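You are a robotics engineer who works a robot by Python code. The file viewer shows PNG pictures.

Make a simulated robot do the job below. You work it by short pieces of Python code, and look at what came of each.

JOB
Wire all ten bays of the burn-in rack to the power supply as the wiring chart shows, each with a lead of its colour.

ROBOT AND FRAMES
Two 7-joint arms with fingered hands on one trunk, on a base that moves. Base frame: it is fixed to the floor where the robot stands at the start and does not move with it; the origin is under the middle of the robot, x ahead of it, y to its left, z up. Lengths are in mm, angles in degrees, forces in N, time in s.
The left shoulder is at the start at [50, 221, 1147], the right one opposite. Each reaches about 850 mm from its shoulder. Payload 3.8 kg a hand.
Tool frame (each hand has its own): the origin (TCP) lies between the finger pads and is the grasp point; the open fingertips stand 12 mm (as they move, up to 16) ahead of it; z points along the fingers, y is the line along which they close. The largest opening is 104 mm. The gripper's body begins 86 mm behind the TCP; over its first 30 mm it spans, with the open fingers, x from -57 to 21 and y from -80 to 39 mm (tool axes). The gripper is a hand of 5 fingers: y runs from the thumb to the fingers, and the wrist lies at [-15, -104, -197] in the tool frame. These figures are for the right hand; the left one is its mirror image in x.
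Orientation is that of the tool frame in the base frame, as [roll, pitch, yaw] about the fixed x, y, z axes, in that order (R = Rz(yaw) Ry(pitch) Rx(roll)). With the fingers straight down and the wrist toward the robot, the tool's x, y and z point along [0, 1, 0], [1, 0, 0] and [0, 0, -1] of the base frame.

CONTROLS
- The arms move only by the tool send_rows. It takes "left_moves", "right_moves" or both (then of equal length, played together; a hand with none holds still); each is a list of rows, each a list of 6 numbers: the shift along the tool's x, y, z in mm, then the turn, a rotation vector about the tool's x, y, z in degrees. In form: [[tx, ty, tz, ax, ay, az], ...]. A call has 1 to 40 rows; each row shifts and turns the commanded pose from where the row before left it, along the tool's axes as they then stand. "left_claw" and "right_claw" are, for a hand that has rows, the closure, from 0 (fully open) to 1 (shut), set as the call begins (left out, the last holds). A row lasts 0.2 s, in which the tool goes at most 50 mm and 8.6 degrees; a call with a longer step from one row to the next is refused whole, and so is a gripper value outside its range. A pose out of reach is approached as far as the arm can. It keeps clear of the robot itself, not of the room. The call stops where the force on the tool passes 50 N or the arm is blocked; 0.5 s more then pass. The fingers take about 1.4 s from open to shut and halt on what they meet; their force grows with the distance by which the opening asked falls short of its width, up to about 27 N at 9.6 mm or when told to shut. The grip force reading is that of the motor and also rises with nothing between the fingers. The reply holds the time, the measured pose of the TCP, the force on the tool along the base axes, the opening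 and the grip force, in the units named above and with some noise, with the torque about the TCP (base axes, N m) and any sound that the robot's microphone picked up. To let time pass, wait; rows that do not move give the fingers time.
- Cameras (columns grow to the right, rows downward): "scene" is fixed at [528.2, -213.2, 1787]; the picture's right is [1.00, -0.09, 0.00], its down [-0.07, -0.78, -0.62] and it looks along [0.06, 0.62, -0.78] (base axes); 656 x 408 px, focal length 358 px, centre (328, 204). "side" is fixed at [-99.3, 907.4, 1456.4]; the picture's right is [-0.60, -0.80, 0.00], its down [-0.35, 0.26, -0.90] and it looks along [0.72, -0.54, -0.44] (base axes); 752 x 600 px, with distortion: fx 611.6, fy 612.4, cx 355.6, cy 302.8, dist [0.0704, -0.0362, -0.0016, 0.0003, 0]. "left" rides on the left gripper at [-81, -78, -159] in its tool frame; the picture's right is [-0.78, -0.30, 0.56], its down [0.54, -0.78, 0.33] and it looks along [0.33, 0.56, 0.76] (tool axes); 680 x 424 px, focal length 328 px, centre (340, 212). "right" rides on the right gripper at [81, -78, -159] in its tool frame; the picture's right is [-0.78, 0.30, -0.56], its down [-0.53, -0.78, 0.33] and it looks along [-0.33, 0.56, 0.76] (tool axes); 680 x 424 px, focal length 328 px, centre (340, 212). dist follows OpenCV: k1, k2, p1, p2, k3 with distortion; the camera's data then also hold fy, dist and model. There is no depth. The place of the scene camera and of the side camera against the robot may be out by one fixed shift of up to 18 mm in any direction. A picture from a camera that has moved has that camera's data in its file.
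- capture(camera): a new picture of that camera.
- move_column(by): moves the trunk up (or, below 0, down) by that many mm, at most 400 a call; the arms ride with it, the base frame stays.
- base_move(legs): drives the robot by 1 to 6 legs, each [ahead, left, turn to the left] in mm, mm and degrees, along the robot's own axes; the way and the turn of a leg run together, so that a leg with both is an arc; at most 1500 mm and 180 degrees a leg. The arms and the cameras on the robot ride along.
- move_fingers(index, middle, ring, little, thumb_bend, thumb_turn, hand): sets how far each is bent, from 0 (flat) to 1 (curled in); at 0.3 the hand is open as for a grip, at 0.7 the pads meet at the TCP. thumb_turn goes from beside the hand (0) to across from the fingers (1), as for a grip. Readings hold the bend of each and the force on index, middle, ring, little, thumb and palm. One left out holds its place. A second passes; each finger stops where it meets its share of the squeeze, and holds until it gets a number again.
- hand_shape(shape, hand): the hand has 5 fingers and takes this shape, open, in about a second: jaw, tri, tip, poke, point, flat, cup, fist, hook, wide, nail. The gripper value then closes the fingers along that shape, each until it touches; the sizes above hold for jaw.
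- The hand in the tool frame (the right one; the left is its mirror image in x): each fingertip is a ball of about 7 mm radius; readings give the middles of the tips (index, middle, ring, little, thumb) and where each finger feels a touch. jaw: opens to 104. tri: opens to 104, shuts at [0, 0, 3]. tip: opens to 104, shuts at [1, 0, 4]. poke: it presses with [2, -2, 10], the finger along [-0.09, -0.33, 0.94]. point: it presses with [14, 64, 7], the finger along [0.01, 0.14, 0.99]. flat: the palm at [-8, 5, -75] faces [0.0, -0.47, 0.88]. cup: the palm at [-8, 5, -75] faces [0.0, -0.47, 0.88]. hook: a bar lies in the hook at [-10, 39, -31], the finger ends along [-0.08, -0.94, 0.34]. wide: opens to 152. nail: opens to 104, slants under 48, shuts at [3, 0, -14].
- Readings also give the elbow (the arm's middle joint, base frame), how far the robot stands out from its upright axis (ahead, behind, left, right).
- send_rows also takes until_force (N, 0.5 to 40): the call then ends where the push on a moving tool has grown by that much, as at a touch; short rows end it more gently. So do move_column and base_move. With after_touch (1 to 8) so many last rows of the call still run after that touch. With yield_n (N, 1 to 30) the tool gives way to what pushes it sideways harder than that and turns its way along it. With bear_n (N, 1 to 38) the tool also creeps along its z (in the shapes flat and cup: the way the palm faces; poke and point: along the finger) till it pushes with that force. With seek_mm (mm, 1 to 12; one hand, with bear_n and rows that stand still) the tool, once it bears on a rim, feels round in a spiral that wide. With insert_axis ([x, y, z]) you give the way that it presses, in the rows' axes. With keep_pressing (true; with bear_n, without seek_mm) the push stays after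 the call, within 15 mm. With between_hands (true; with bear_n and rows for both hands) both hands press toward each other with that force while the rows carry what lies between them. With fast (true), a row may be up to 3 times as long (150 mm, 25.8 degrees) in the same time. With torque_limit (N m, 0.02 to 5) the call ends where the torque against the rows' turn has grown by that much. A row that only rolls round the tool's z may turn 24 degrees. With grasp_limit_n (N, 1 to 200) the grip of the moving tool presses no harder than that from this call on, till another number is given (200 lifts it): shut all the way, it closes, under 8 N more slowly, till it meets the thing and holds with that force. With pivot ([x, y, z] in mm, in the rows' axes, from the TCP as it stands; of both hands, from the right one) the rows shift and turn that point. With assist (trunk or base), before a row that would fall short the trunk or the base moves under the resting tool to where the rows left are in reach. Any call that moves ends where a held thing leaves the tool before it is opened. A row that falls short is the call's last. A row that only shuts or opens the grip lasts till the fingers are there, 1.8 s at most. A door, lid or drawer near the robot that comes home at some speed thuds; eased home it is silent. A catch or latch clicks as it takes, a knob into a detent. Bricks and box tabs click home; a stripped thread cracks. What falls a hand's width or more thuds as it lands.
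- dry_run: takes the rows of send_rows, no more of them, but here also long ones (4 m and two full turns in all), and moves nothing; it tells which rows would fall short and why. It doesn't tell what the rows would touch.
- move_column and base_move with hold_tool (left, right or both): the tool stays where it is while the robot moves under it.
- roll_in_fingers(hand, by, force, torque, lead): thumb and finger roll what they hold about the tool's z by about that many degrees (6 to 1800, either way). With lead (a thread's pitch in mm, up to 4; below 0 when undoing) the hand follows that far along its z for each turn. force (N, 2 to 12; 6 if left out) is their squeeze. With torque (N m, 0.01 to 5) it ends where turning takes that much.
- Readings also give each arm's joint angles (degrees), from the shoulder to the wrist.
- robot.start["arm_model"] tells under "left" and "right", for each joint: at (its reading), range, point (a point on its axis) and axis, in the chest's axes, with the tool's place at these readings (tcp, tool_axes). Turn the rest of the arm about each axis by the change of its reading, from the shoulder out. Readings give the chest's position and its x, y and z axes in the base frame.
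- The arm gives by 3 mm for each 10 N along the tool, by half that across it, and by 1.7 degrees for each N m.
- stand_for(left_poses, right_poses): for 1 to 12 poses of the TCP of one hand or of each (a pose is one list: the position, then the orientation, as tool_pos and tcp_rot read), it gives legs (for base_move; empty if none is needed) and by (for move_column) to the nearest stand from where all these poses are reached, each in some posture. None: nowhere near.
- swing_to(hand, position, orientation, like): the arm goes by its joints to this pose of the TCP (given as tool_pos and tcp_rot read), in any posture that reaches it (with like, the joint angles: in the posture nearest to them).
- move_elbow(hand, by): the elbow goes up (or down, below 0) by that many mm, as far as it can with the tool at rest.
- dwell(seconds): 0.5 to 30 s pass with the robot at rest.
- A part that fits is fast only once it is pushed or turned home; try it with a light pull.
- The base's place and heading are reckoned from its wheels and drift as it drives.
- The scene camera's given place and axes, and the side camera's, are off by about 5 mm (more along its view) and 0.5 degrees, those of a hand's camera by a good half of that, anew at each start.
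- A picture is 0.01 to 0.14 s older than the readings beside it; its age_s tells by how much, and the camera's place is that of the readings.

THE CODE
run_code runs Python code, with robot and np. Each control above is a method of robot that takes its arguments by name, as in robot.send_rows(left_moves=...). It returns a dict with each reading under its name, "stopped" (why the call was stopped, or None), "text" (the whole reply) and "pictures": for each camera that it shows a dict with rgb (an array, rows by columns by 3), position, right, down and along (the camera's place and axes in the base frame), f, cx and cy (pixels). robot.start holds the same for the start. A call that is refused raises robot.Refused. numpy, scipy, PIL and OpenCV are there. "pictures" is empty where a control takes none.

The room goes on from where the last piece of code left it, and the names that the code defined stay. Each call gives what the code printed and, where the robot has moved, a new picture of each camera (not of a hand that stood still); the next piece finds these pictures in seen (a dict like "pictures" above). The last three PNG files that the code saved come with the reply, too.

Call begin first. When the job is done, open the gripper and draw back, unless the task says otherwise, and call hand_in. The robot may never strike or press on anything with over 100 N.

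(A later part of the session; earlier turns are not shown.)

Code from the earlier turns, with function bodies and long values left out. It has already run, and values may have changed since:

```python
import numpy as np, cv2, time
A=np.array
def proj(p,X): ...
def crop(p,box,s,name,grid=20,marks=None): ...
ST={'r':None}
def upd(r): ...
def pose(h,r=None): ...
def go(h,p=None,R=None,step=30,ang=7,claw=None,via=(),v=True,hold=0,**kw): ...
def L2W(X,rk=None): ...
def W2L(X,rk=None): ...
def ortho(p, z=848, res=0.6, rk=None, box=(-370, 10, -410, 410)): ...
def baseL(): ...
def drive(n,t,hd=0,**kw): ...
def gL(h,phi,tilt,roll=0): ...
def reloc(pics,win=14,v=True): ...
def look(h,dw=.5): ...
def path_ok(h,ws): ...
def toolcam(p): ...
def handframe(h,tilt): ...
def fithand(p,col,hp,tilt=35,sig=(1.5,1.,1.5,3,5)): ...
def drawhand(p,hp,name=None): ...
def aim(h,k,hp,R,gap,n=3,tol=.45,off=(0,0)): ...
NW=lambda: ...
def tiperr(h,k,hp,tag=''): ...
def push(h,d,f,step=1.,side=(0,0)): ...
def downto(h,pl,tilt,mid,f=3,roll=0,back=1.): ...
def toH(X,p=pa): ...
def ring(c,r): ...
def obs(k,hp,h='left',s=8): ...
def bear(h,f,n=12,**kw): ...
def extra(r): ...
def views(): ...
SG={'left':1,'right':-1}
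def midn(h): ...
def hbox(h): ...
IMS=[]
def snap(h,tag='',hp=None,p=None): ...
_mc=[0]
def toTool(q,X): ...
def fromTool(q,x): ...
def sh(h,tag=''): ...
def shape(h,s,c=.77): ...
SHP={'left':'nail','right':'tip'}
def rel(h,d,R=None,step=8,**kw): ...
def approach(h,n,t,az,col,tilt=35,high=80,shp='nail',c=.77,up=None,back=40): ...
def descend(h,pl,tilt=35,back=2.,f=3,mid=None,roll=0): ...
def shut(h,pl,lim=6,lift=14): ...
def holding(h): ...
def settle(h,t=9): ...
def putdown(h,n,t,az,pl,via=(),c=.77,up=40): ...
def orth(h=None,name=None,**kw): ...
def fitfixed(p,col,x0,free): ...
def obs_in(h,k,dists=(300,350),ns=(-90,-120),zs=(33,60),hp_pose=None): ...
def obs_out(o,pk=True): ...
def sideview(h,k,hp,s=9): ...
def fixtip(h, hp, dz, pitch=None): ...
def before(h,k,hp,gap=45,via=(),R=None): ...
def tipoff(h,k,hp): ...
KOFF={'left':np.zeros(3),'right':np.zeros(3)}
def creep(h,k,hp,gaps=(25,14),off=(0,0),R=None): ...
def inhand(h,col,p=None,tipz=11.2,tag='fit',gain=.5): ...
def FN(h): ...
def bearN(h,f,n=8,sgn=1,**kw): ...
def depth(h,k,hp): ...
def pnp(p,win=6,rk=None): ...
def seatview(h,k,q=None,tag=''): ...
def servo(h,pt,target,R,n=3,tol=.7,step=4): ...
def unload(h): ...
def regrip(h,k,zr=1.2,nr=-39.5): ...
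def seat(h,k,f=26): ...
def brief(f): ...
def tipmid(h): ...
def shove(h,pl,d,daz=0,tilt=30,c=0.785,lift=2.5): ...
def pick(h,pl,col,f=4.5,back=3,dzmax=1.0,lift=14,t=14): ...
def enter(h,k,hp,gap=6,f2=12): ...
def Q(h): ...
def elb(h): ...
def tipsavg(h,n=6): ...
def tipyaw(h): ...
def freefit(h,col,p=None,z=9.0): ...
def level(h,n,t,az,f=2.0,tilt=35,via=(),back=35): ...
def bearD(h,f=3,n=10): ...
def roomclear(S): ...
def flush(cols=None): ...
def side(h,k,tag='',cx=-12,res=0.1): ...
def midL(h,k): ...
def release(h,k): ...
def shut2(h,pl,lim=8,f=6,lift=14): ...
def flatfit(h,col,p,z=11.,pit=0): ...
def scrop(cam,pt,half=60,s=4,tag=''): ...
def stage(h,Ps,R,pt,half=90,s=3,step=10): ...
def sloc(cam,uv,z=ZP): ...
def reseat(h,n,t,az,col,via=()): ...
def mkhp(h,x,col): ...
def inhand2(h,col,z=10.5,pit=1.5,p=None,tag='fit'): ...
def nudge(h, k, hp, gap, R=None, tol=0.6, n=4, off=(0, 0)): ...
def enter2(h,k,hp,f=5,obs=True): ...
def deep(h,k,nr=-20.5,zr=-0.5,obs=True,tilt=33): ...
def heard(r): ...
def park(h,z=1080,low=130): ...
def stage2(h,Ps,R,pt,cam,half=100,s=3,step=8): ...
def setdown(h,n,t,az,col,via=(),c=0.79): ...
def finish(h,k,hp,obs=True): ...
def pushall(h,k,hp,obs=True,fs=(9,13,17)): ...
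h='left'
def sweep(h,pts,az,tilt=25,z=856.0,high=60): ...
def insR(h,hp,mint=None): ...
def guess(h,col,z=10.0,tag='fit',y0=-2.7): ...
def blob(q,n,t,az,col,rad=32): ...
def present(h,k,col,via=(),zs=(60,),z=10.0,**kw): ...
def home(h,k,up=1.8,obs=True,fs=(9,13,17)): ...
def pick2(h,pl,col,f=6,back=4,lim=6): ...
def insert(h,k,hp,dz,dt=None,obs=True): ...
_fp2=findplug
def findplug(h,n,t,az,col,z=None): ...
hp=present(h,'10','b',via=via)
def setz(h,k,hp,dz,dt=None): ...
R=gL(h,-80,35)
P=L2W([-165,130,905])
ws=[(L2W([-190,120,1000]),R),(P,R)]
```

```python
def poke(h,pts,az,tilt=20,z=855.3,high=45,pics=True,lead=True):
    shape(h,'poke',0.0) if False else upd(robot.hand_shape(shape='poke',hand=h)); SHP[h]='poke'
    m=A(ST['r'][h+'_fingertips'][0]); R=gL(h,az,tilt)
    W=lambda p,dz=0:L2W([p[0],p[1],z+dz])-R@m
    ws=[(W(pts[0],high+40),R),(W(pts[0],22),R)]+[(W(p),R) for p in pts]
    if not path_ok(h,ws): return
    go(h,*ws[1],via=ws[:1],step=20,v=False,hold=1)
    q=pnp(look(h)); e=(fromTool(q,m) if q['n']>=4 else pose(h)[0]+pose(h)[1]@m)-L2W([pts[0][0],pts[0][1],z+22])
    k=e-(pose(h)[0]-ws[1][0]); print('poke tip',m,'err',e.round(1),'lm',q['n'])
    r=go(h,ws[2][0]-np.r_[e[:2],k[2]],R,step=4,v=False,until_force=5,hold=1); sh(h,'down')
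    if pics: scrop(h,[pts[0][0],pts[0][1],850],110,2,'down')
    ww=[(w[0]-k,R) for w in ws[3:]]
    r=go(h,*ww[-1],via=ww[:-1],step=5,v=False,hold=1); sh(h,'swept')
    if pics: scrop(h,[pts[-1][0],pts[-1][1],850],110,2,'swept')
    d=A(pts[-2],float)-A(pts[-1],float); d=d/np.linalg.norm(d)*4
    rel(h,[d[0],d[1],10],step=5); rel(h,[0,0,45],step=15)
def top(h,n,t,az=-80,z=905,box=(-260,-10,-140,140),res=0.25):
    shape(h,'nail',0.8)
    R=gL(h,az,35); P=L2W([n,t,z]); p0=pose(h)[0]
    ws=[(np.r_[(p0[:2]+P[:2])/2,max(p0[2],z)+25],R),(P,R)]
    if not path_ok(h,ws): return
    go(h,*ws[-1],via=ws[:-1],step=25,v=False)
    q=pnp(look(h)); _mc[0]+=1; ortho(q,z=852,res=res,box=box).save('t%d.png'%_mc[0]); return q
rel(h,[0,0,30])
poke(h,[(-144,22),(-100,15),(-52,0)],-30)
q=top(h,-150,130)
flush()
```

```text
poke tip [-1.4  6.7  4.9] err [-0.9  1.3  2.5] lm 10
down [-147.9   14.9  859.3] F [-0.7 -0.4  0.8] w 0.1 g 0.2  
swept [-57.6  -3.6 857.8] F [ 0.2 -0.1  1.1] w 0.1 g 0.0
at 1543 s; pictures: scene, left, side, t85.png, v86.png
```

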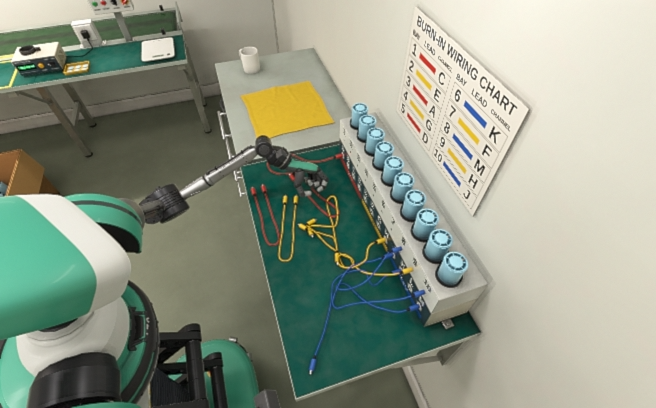

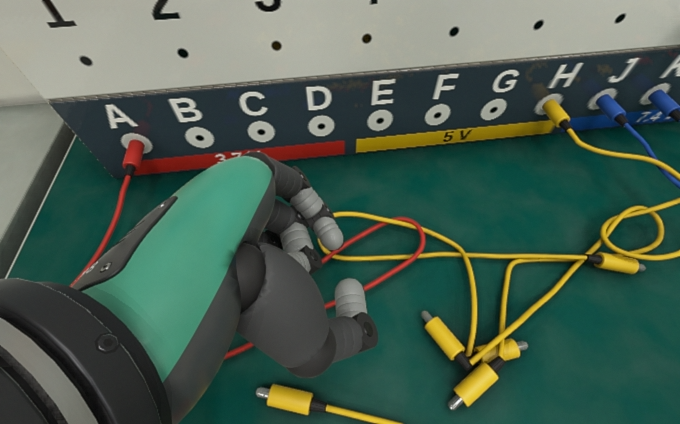

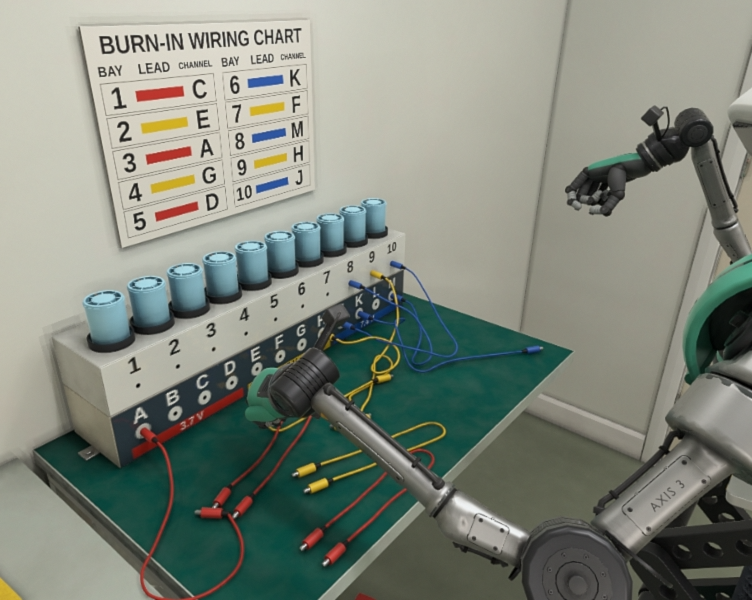

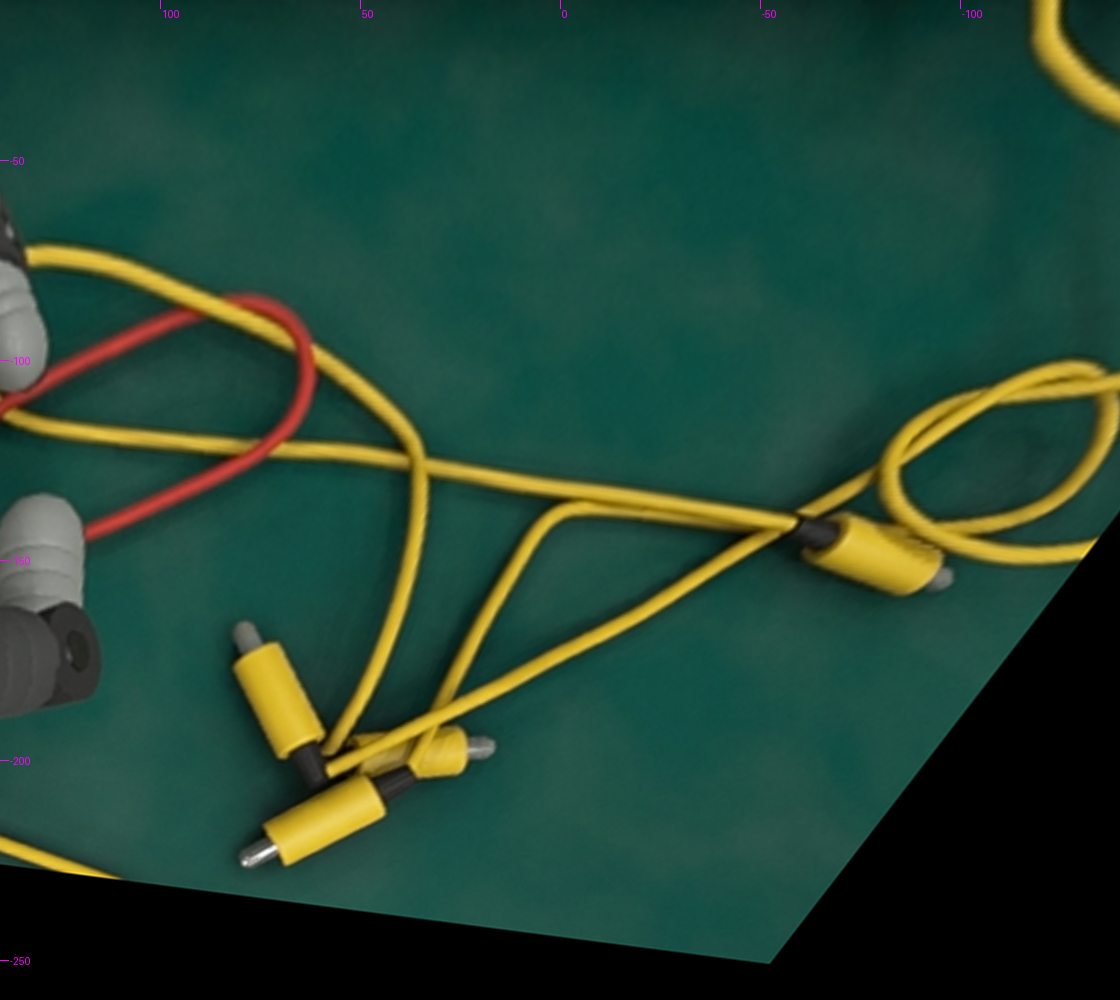

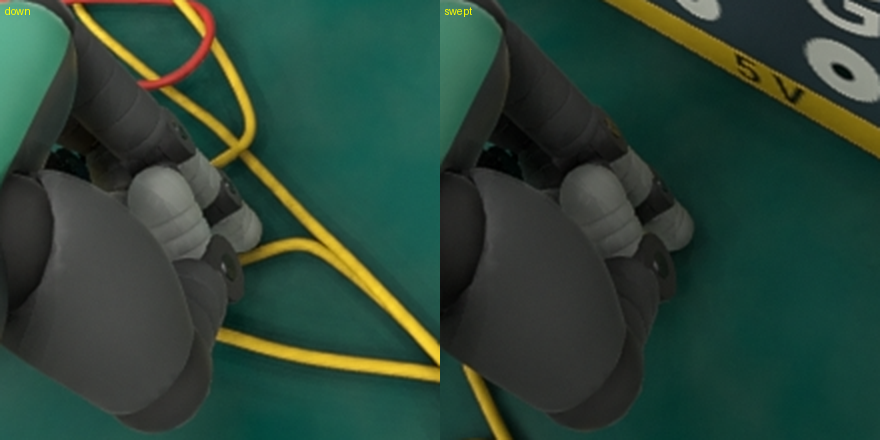

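```python
for f in (top,approach,shove,sweep,pick2,present,insert,home,deep,setdown): 
    brief(f)
print(baseL(), Q('left'), Q('right'))
```

```text
## top (h, n, t, az=-80, z=905, box=(-260, -10, -140, 140), res=0.25)
shape h 'nail' 0.8 (3) ; gL h, az 35 (3) ->R; L2W n, t z B3 (1) ->P; pose h (1) 0 [] ->p0; np .r_ p0 None 2 binary_sli P None 2 binary_sli + 2 / max p0 2 [] z (2) 25 + B2 [] R B2 P, R B2 B2 ->ws; path_ok h, ws (2) to_bool ?TRUE return_con go h B1 ws -1 [] list_exten (6) ws None -1 binary_sli 25 False ('via', 'step', 'v') B3 (1) ; pnp look h (1) (1) ->q; _mc 0 copy copy [] 1 += swap swap ->; ortho q 852 res, box ('z', 'res', 'box') (4) .save 't%d.png' _mc 0 [] % (1) ; q return_val
## approach (h, n, t, az, col, tilt=35, high=80, shp='nail', c=0.77, up=None, back=40)
shape h, shp c (3) ; up copy to_bool ?TRUE ; shp 'nail' bool(==) ?FALSE 25 jump_forwa 38 ->up; A n, t ZP B3 (1) back dirv az 0 (2) * - 0 0 up B3 + ->P; gL h, az tilt (3) ->R, high; to_bool ?FALSE L2W P 0 0 high B3 + (1) R B2 B1 jump_forwa B0 L2W P (1) R B2 B1 + ->ws; path_ok h, ws (2) to_bool ?TRUE return_con go h B1 ws -1 [] list_exten (6) ws None -1 binary_sli False 25 ('via', 'v', 'step') B3 (1) ->r; print 'q' A r, h '_joint angles' + [] (1) .round (0) 'elbow' W2L r, h '_elbow' + [] (1) .round (0) (4) ; r 'stopped' [] to_bool ?FALSE return_con findplug h, n t, az col (5) return_val
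## shove (h, pl, d, daz=0, tilt=30, c=0.785, lift=2.5)
shape h 'tip' c (3) ; tipmid h (1) ->m; print 'tip w' ST 'r' [] h '_width' + [] m (3) ; descend h, pl tilt 1 2.5 m ('tilt', 'back', 'f', 'mid') (6) ; ST 'r' [] h '_finger forces' + [] ->ff; upd robot .send_rows () B0 h '_moves' + 0 B1 6 * B1 8 * h '_claw' + 1 B2 dict_merge 4 2.5 pl 'dn' [] ('grasp_limit_n', 'bear_n', 'insert_axis B3 dict_merge (1) (1) ; sh h 'shut' (2) ; snap h 'shut' (2) ; rel h 0 0 lift B3 2 1 ('step', 'hold') (4) ; pose h (1) unpack_seq ->p0, R0; Rz daz (1) R0 @ ->R1; go h, p0 R0, m @ + R1, m @ - Rz RK 'th' [] (1) A d 0 [] d 1 [] 0.0 B3 (1) @ + R1 4 3 False 1 ('step', 'ang', 'v', 'hold') (7) ; sh h 'moved' (2) ; snap h 'moved' (2) ; rel h 0 0 lift unary_nega 0.8 + B3 2 1 ('step', 'hold') (4) ; claw h, c 4 (3) ; rel h B0 (0, 0, 12) list_exten 3 ('step',) (3) ; rel h B0 (0, 0, 28) list_exten 8 ('step',) (3) ; pl 'L' [] 0 [] d 0 [] + pl 'L' [] 1 [] d 1 [] + pl 'azL' [] daz + B3 return_val
## sweep (h, pts, az, tilt=25, z=856.0, high=60)
shape h 'tip' 1.0 (3) ; upd robot .send_rows () B0 h '_moves' + 0 B1 6 * B1 3 * B1 dict_merge 'grasp_limit_n' 4 B1 dict_merge (1) (1) ; tipmid h (1) ->m; gL h, az tilt (3) ->R; (0,) R m z B3 <code object <lambda> at 0x7f30f2b48f10, make_funct set_functi set_functi ->W; W pts 0 [] high 50 + (2) W pts 0 [] high (2) B2 pts get_iter p swap B0 swap get_iter for_iter ->p, W; p (1) list_appen jump_backw end_for ; swap ->p; + ->ws; path_ok h, ws (2) to_bool ?TRUE return_con go h B1 ws 1 [] list_exten (6) ws None 1 binary_sli 25 False ('via', 'step', 'v') B3 (1) ; scrop h, pts 0 [] 0 [] pts 0 [] 1 [] 850 B3 110 2 'above' (5) ; go h B1 ws 2 [] list_exten (6) 5 False 6 ('step', 'v', 'until_force') B3 (1) ->r; sh h 'down' (2) ; scrop h, pts 0 [] 0 [] pts 0 [] 1 [] 850 B3 110 2 'down'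 (5) ; go h B1 ws -1 [] list_exten (6) ws 3 -1 binary_sli 6 False 1 ('via', 'step', 'v', 'hold') B4 (1) ->r; sh h 'swept' (2) ; scrop h, pts -1 [] 0 [] pts -1 [] 1 [] 850 B3 110 2 'swept' (5) ; A pts -2 [] float (2) A pts -1 [] float (2) - ->d, d; np .linalg .norm d (1) / 5 * ->d; rel h, d 0 [] d 1 [] 10 B3 5 ('step',) (3) ; rel h B0 (0, 0, 60) list_exten 15 ('step',) (3) ; return_con swap ; swap ->p; reraise
## pick2 (h, pl, col, f=6, back=4, lim=6)
descend h, pl f, back ('f', 'back') (4) ; handframe h 35 (2) .T pl 'ct' [] midn h (1) - @ ->c; c 2 [] -5 bool(<) ?TRUE abs c 1 [] (1) 5 bool(>) ?FALSE print 'NOT DOWN / off centre' c .round 1 (1) (2) ; return_con shut2 h, pl lim 4 ('lim', 'f') (4) to_bool ?TRUE print 'NOT HOLDING' (1) ; return_con IMS .pop (0) ; IMS .pop (0) ; guess h, col (2) return_val
## present (h, k, col, via=(), zs=(60,), z=10.0, **kw)
sock_local k (1) 2 [] 900 bool(>) ?FALSE 20 jump_forwa 26.5 MINT 0 ->; guess h, col z (3) ->hp; IMS .pop (0) ; before h, k hp, via ('via',) (4) to_bool ?TRUE print 'before failed' (1) ; return_con guess h, col z (3) ->hp; IMS .pop (0) ; pose h (1) unpack_seq ->p, R; path_ok h, p NW (0) 62 * + insR h, hp (2) B2 B1 (2) to_bool ?TRUE return_con creep h, k hp (32, 22) insR h, hp (2) ('gaps', 'R') (5) ; print ' at' nudge h, k hp 8 (4) .round 1 (1) Q h (1) 'clear' roomclear cursph h (1) (1) .min (0) .round (0) (5) ; other h (1) OBS contains_o ?TRUE obs_in h, k B2 'zs' zs B1 kw dict_merge (1) to_bool ?FALSE sideview h, k hp (3) ; hp return_val
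## insert (h, k, hp, dz, dt=None, obs=True)
setz h, k hp, dz dt (5) ; enter2 h, k hp, obs ('obs',) (4) ->d; d 0 [] 1.2 bool(<) ?FALSE return_con obs to_bool ?FALSE IMS -2 None binary_sli jump_forwa IMS -1 None binary_sli ->keep; IMS .clear (0) ; IMS .extend keep (1) ; ST 'r' [] h '_width' + [] 3.8 bool(>=) ?FALSE pushall h, k hp, obs (4) ->got; got to_bool ?FALSE IMS .pop (0) ; release h, k (2) ; obs to_bool ?FALSE side h, k 'free' (3) ; return_con holding h (1) to_bool ?TRUE return_con jump_forwa bearN h 8.5 8 22 ('n', 'grasp_limit_n') (4) ; sh h 'b8' (2) ; print depth h, k hp (3) .round 1 (1) (1) ; print '-- regrip' (1) ; deep h, k -20 -0.5 obs ('nr', 'zr', 'obs') (5) ; return_con
## home (h, k, up=1.8, obs=True, fs=(9, 13, 17))
claw h 1 8 10 ('grasp_limit_n',) (4) ; sh h 'shut' (2) ; holding h (1) to_bool ?TRUE return_con rel h 0.5 0 up B3 1 1 ('step', 'hold') (4) ; print ' mid' midL h, k (2) (2) ; False ->got; fs get_iter for_iter ->f; bearN h, f 7 24 ('n', 'grasp_limit_n') (4) ->r; sh h 'b%d' f % (2) ; midL h, k (2) ->m; print ' mid' m (2) ; heard r (1) to_bool ?FALSE True ->got; FN h (1) 0 [] -12 bool(>) ?FALSE bearN h 14 6 ('n',) (3) ; sh h 'firm' (2) ; print ' mid' midL h, k (2) (2) ; ; jump_forwa holding h (1) to_bool ?FALSE m 0 [] -8 bool(>) ?TRUE jump_backw ; jump_forwa end_for ; got to_bool ?FALSE release h, k (2) ; obs to_bool ?FALSE side h, k 'free' (3) ; got return_val snap h 'pushed' (2) ; obs to_bool ?FALSE side h, k 'pushed' (3) ; got return_val
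## deep (h, k, nr=-20.5, zr=-0.5, obs=True, tilt=33)
unload h (1) ; claw h 0.82 3 (3) ; gL h 0 tilt (3) ->R; midn h (1) ->m; sock_local k (1) nr 0 zr B3 + ->T; range 3 (1) get_iter for_iter ->i; pose h (1) unpack_seq ->p, R0; T W2L p, R0 m @ + (1) KOFF h [] + - ->d; i to_bool ?FALSE abs d 1 [] (1) 0.7 bool(<) ?FALSE abs d 2 [] (1) 0.7 bool(<) ?FALSE abs d 0 [] (1) 1.5 bool(<) ?FALSE ; jump_forwa go h, p R0, m @ + R, m @ - Rz RK 'th' [] (1) d, i 0 bool(==) ?FALSE 1 jump_forwa 0.8 * @ + R 3 2 False 1 ('step', 'ang', 'v', 'hold') (7) ; jump_backw end_for ; pnp look h (1) (1) ->q; print 'deep kin' midL h, k (2) 'cam' W2L fromTool q, m (2) (1) sock_local k (1) - .round 1 (1) 'lm' q 'n' [] (6) ; snap h 'around' None q .get 'raw' (1) (4) ; obs to_bool ?FALSE side h, k 'around' (3) ; return_con return_con
## setdown (h, n, t, az, col, via=(), c=0.79)
gL h, az 35 (3) ->R; FF h [] A -2 -2 SG h [] * 8.0 B3 (1) @ ->cc; L2W n, t ZP B3 (1) R, cc @ - ->P; list via (1) P B0 (0, 0, 12) list_exten + R B2 B1 + ->ws; path_ok h, ws (2) to_bool ?TRUE return_con go h B1 ws -1 [] list_exten (6) ws None -1 binary_sli 9 3 False ('via', 'step', 'ang', 'v') B4 (1) ; go h, P B0 (0, 0, 3) list_exten + R 2 False ('step', 'v') (5) ; bearD h 3 8 (3) ; sh h 'set' (2) ; claw h, c 4 (3) ; upd robot .dwell 1 ('seconds',) (1) (1) ; sh h 'open' (2) ; look h (1) ->p; FF h [] ->F; F .T p 'tR' [] .T L2W n, t ZP B3 (1) p 'tp' [] - @ @ 2 [] ->zc; fitfixed p, col A -2.0 -2.0 SG h [] * zc 0.0 0.0 B5 (1) B0 (0, 1, 3) list_exten (4) unpack_seq ->x, rms; print 'lies' x .round 1 (1) round rms 3 (2) (3) ; mkhp h, x col (3) ->hp; snap h 'lies' hp p (4) ; p 'tp' [] p 'tR' [] hp 'c' [] @ + ->c, p; 'tR' [] hp 'a' [] @ ->a; np .degrees np .arctan2 a 1 [] a 0 [] (2) (1) ->az; dict c, c az, az RK 'th' [] - W2L c (1) col, x ('c',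 'cr', 'az', 'azL', 'L', 'col', 'x' (7) return_val
[-734.81 -227.09    0.58] [ 30.  42.   3.  88.  66. -70.  18.] [  29.   43.   19.  135.   63. -105.   55.]
at 1543 s; pictures: none, as the robot has not moved
```

```python
top('left',-170,40,-80,925,box=(-300,-10,-160,200),res=0.3)
flush()
```

```text
at 1546 s; pictures: scene, left, side, t87.png
```

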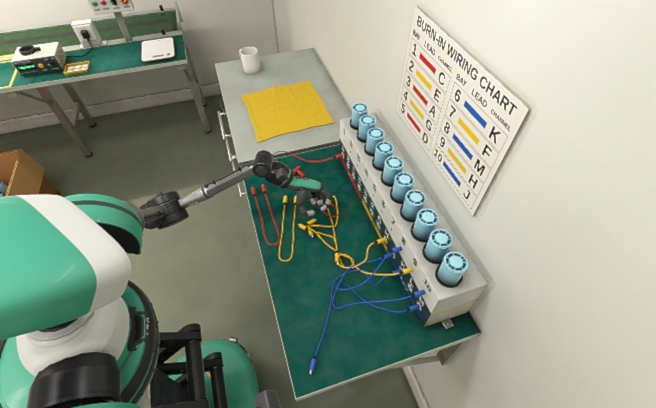

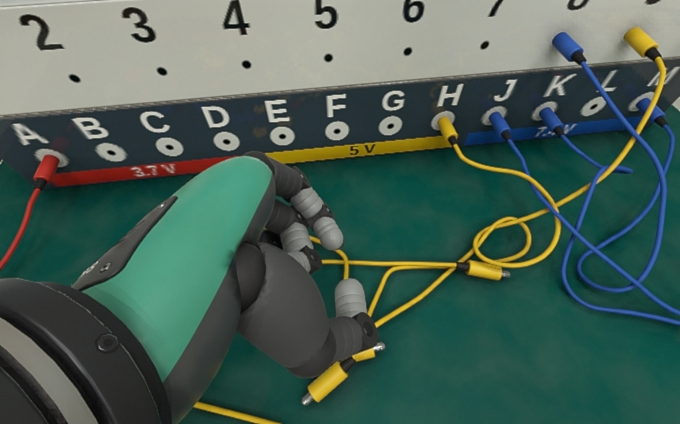

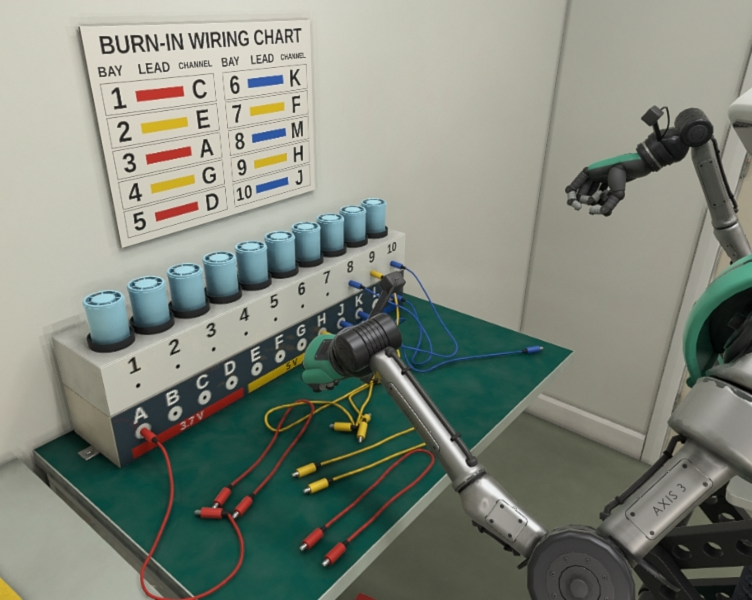

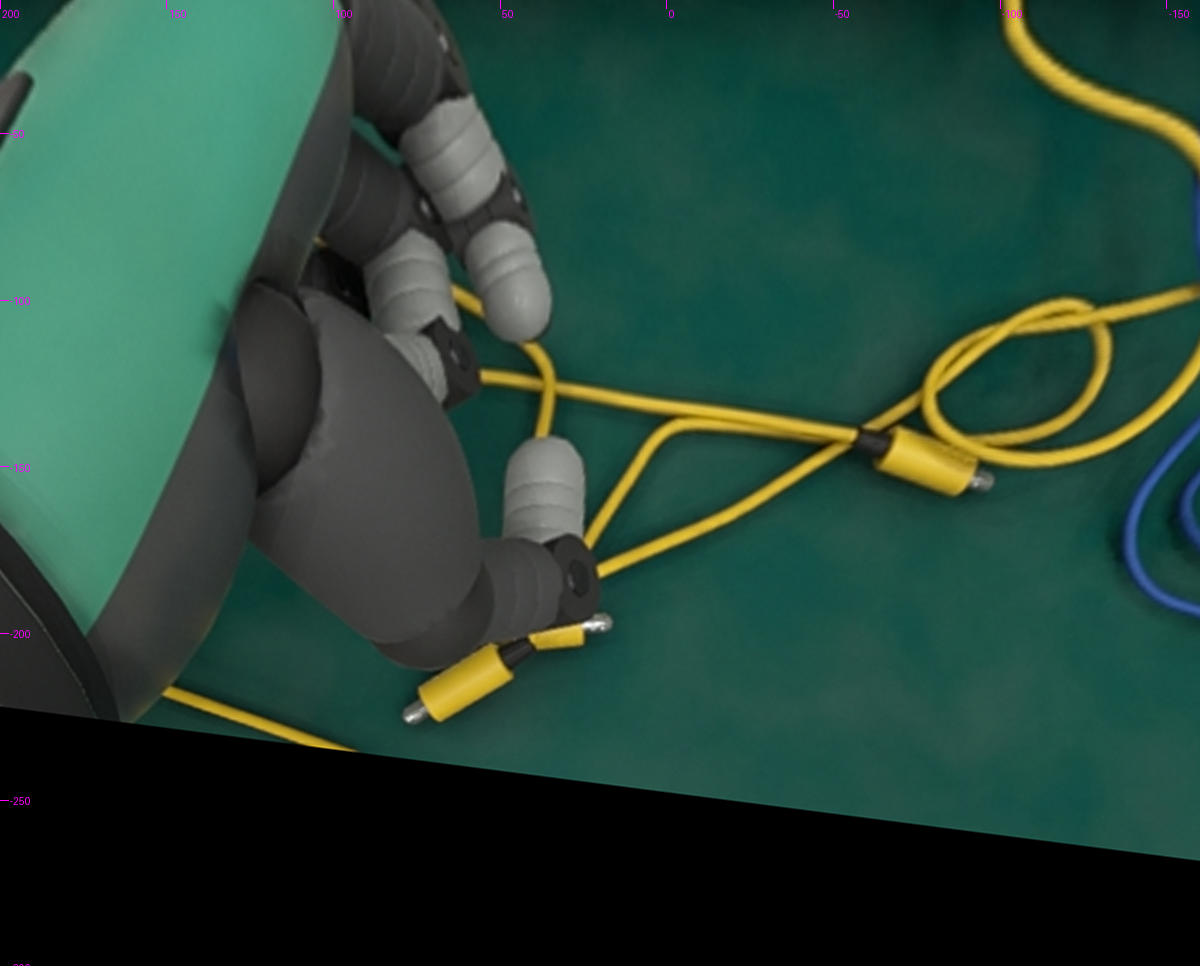

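```python
top('left',-200,150,-80,915,box=(-300,-10,-160,200),res=0.3)
top('left',-200,270,-80,925,box=(-330,-10,-60,330),res=0.33)
flush()
```

```text
at 1551 s; pictures: scene, left, side, t88.png, t89.png
```

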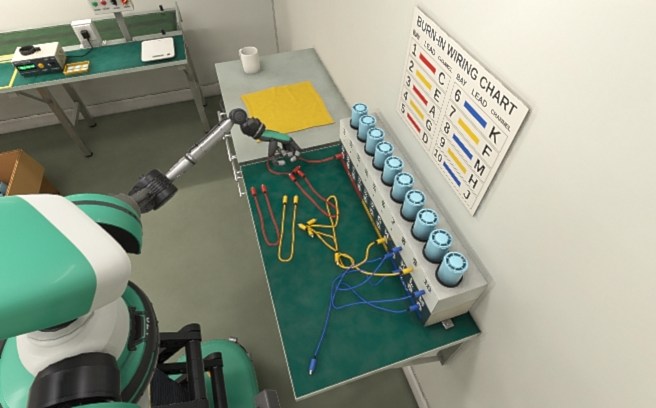

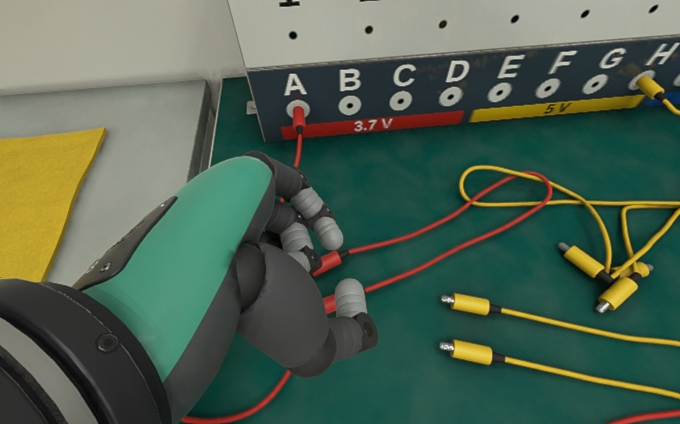

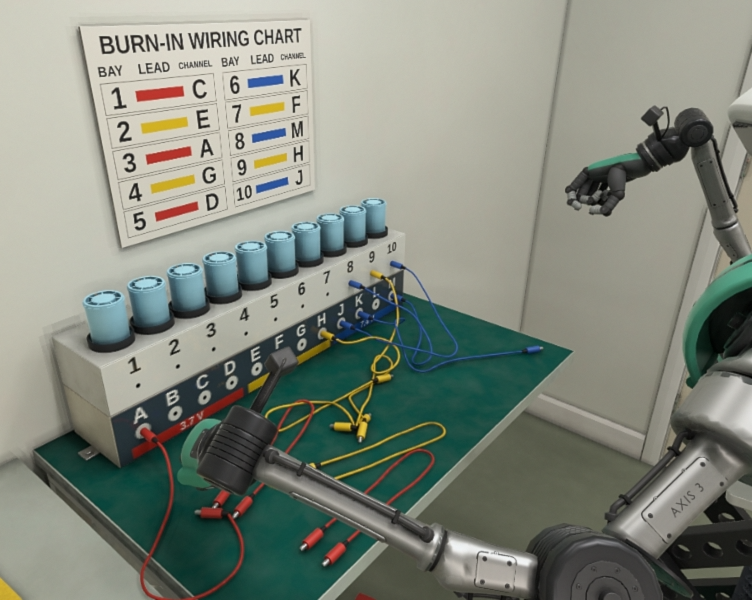

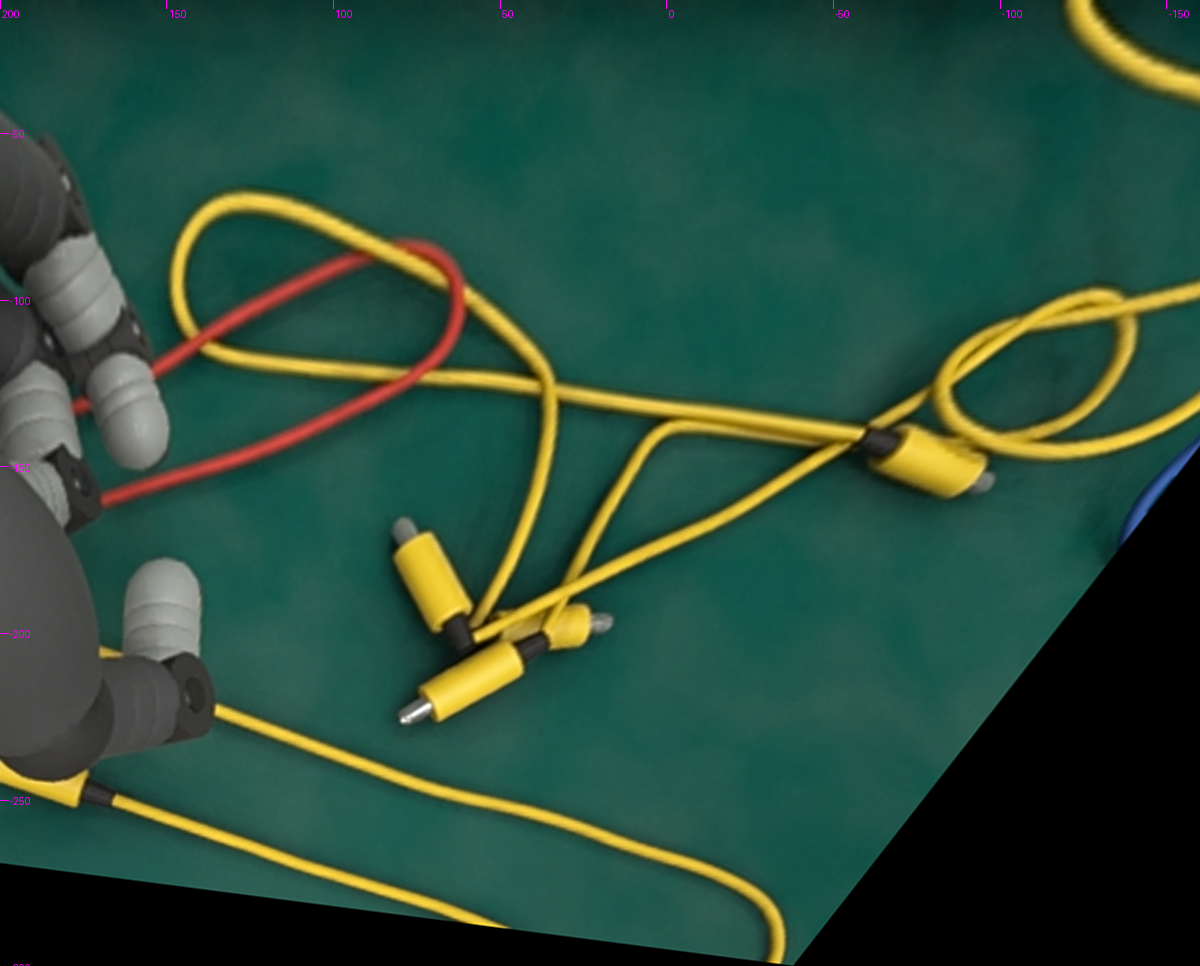

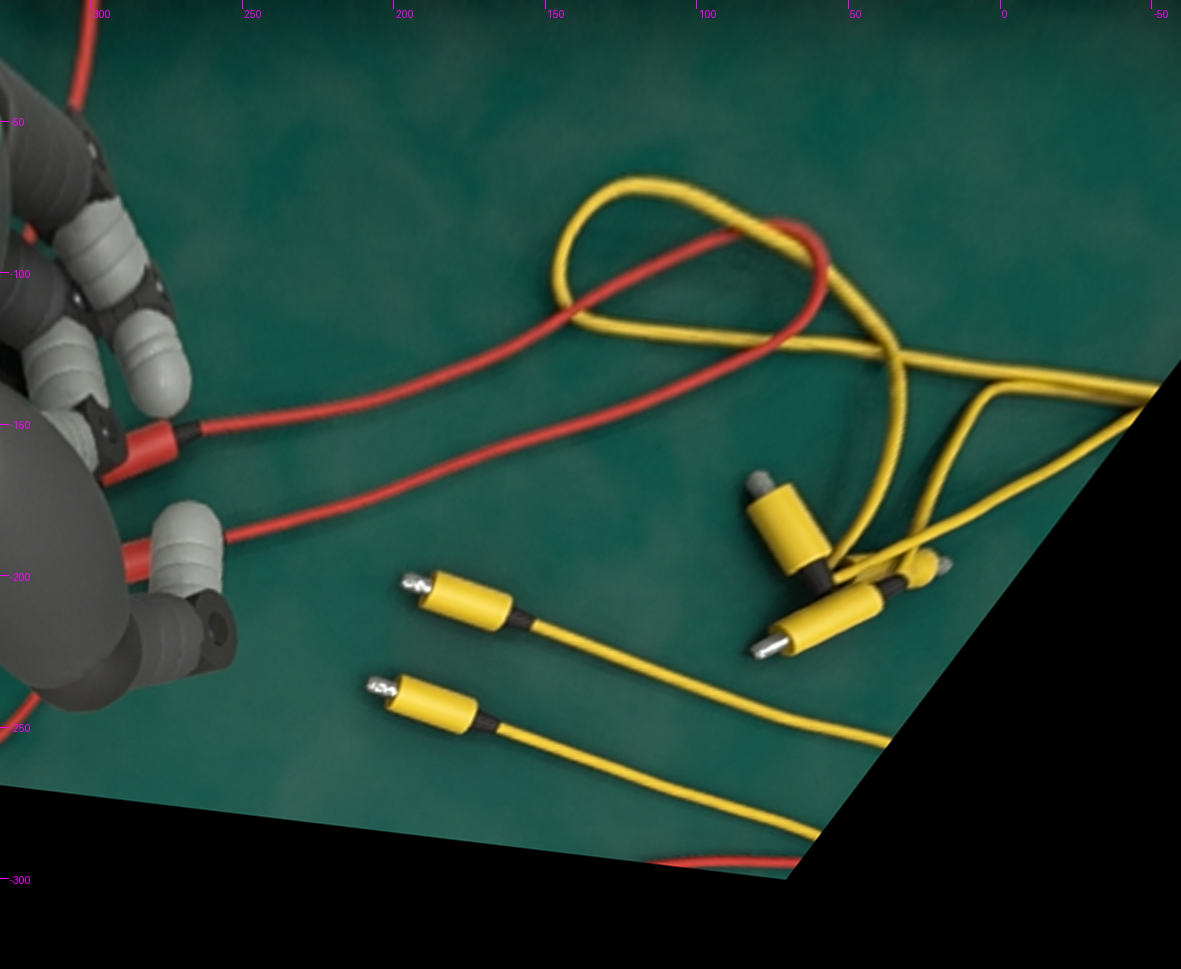

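```python
brief(descend); brief(findplug); brief(_fp2); brief(snap); brief(tipmid)
h='left'
rel(h,[0,0,30],step=15)
pl=approach(h,-148,-80,-118,'yellow',high=50,shp='tip',c=0.785,back=52)
print({k:(np.round(v,1) if not isinstance(v,(str,dict)) else '') for k,v in pl.items()})
flush()
```

```text
## descend (h, pl, tilt=35, back=2.0, f=3, mid=None, roll=0)
mid ?NOT_NONE midn h (1) jump_forwa mid ->mid; gripR h, pl 'az' [] tilt, roll (4) ->R; dirv pl 'az' [] 0 (2) ->a, pl; 'cr' [] a, back * - B0 (0, 0, 2.5) list_exten + R, mid @ - ->G; go h, G B0 (0, 0, 16) list_exten + R 10 False G B0 (0, 0, 26) list_exten + R B2 B1 1 ('step', 'v', 'via', 'hold') (7) ; pnp look h 0.5 (2) (1) ->q; fromTool q, mid (2) pl 'c' [] a, back * - - ->e; 0 e 2 ->; q 'n' [] 4 bool(<) ?FALSE pose h (1) 0 [] G - ->e; 0 e 2 ->; pose h (1) unpack_seq ->p0, _; go h np .r_ p0, e - None 2 binary_sli G 2 [] 3.5 + B2 [] R 4 False 1 ('step', 'v', 'hold') (6) ; R .T B0 (0, 0, -1) list_exten @ get_iter v swap B0 swap get_iter for_iter ->v; float v (1) list_appen jump_backw end_for ; ->dn; ->v; upd robot .send_rows () B0 h '_moves' + 0 B1 6 * B1 12 * B1 dict_merge f, dn ('bear_n', 'insert_axis') B2 dict_merge (1) (1) ->r; extra r (1) ; sh h 'down' (2) ; look h 0.5 (2) ->p; pnp p (1) ->q, q; 'n' [] 4 bool(>=) ?FALSE toTool q, pl 'c' [] (2) jump_forwa p 'tR' [] .T pl 'cr' [] p 'tp' [] - @ ->c; handframe h, tilt (2) ->Fh; c pl 'ct' ->; dn, pl 'dn' ->; tilt, pl 'tilt' ->; print 'plug from pinch (along,left,up)' Fh .T c mid - @ .round 1 (1) 'lm' q 'n' [] 'dz' round pose h (1) 0 [] 2 [] G 2 [] - 1 (2) (6) ; snap h 'down' dict c Fh None None B2 0 B2 [] ('c', 'a') (2) p (4) ; pl return_val swap ; swap ->v; reraise
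## findplug (h, n, t, az, col, z=None)
_fp2 h, n t, az col, z (6) ->f; f ?NOT_NONE rel h -13 dirv az 0 (2) * (2) ; _fp2 h, n t, az col, z (6) ->f; f return_val
## findplug (h, n, t, az, col, z=None)
pnp look h 0.5 (2) (1) ->q; blob q, n t, az col (5) ->b; b to_bool ?FALSE b 4 [] 480 bool(<) ?FALSE b 1 4 binary_sli unpack_seq ->n, t; ->az; _findplug h, n t, az col, z (6) ->f; f to_bool ?FALSE f 'rms' [] 0.2 bool(>) ?FALSE print 'BAD FIT' (1) ; return_con f return_val
## snap (h, tag='', hp=None, p=None)
p copy to_bool ?TRUE ; look h 0 (2) ->p; hp to_bool ?FALSE drawplug toolcam p (1) hp hbox h (1) 4 ('box', 's') (4) jump_forwa crop p hbox h (1) 4 None 0 ('grid',) (5) ->im; ImageDraw .Draw im (1) .text (10, 380) tag (255, 255, 0) ('fill',) (3) ; IMS .append im (1) ; p return_val
## tipmid (h)
A ST 'r' [] h '_fingertips' + [] (1) ->t, t; 0 [] t 4 [] + 2 / return_val
q [ 54.  26. -17.  65.  75. -81. -12.] elbow [-479.  119.  980.]
plug [-139.5  -84.4  853. ] az -157.8 lm 7 rep [ 1.4  1.  -0.6] rms 0.759
BAD FIT
plug [-141.9  -86.9  853. ] az -96.8 lm 9 rep [ 1.7  0.5 -1.2] rms 0.77
BAD FIT
Traceback (most recent call last):
  File "code182", line 5, in <module>
    print({k:(np.round(v,1) if not isinstance(v,(str,dict)) else '') for k,v in pl.items()})
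                                                                                ^^^^^^^^
AttributeError: 'NoneType' object has no attribute 'items'
at 1562 s; pictures: scene, left, side
```

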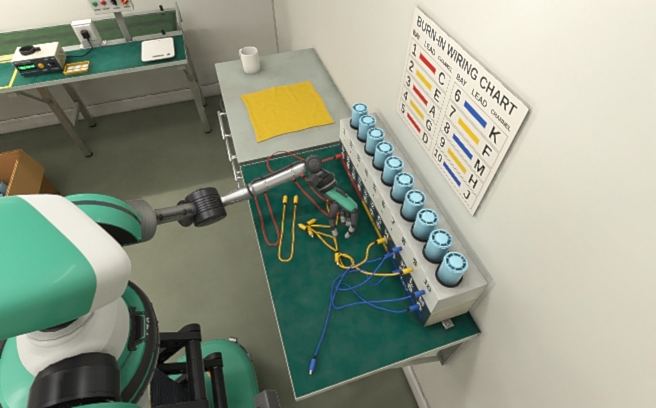

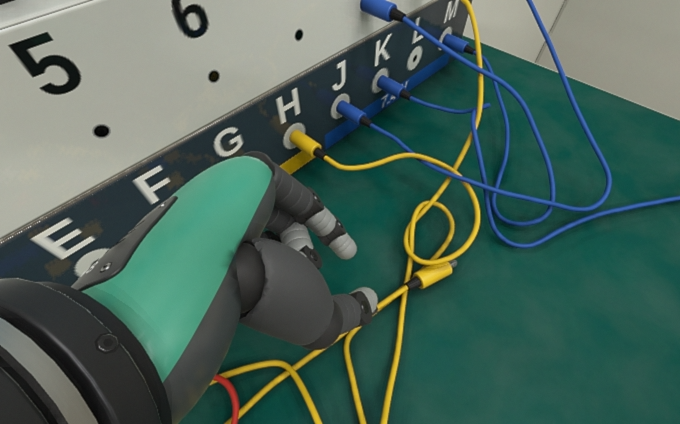

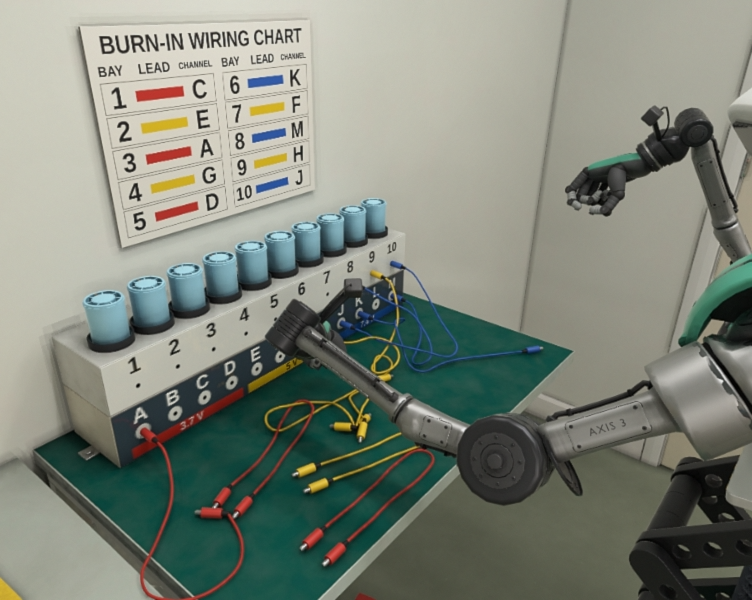

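```python
IMS.clear()
qa=pnp(look(h,0.5))
crop(qa,(380,190,500,310),8,'a.png',grid=10)
print(qa['n'],W2L(qa['position']))
top('left',-160,-10,-70,900,box=(-200,-80,-160,-20),res=0.15)
qb=pnp(look(h,0.5))
print(qb['n'],W2L(qb['position']), proj(qb,L2W([-148,-80,853])))
u,v=proj(qb,L2W([-148,-80,853])).ravel()[:2].astype(int)
crop(qb,(u-60,v-70,u+60,v+50),8,'b.png',grid=10)
```

```text
9 [-174.84   38.55 1070.29]
23 [-248.44  -11.02 1081.3 ] [445.38 282.45]
at 1569 s; pictures: scene, left, side, a.png, t90.png, b.png
```

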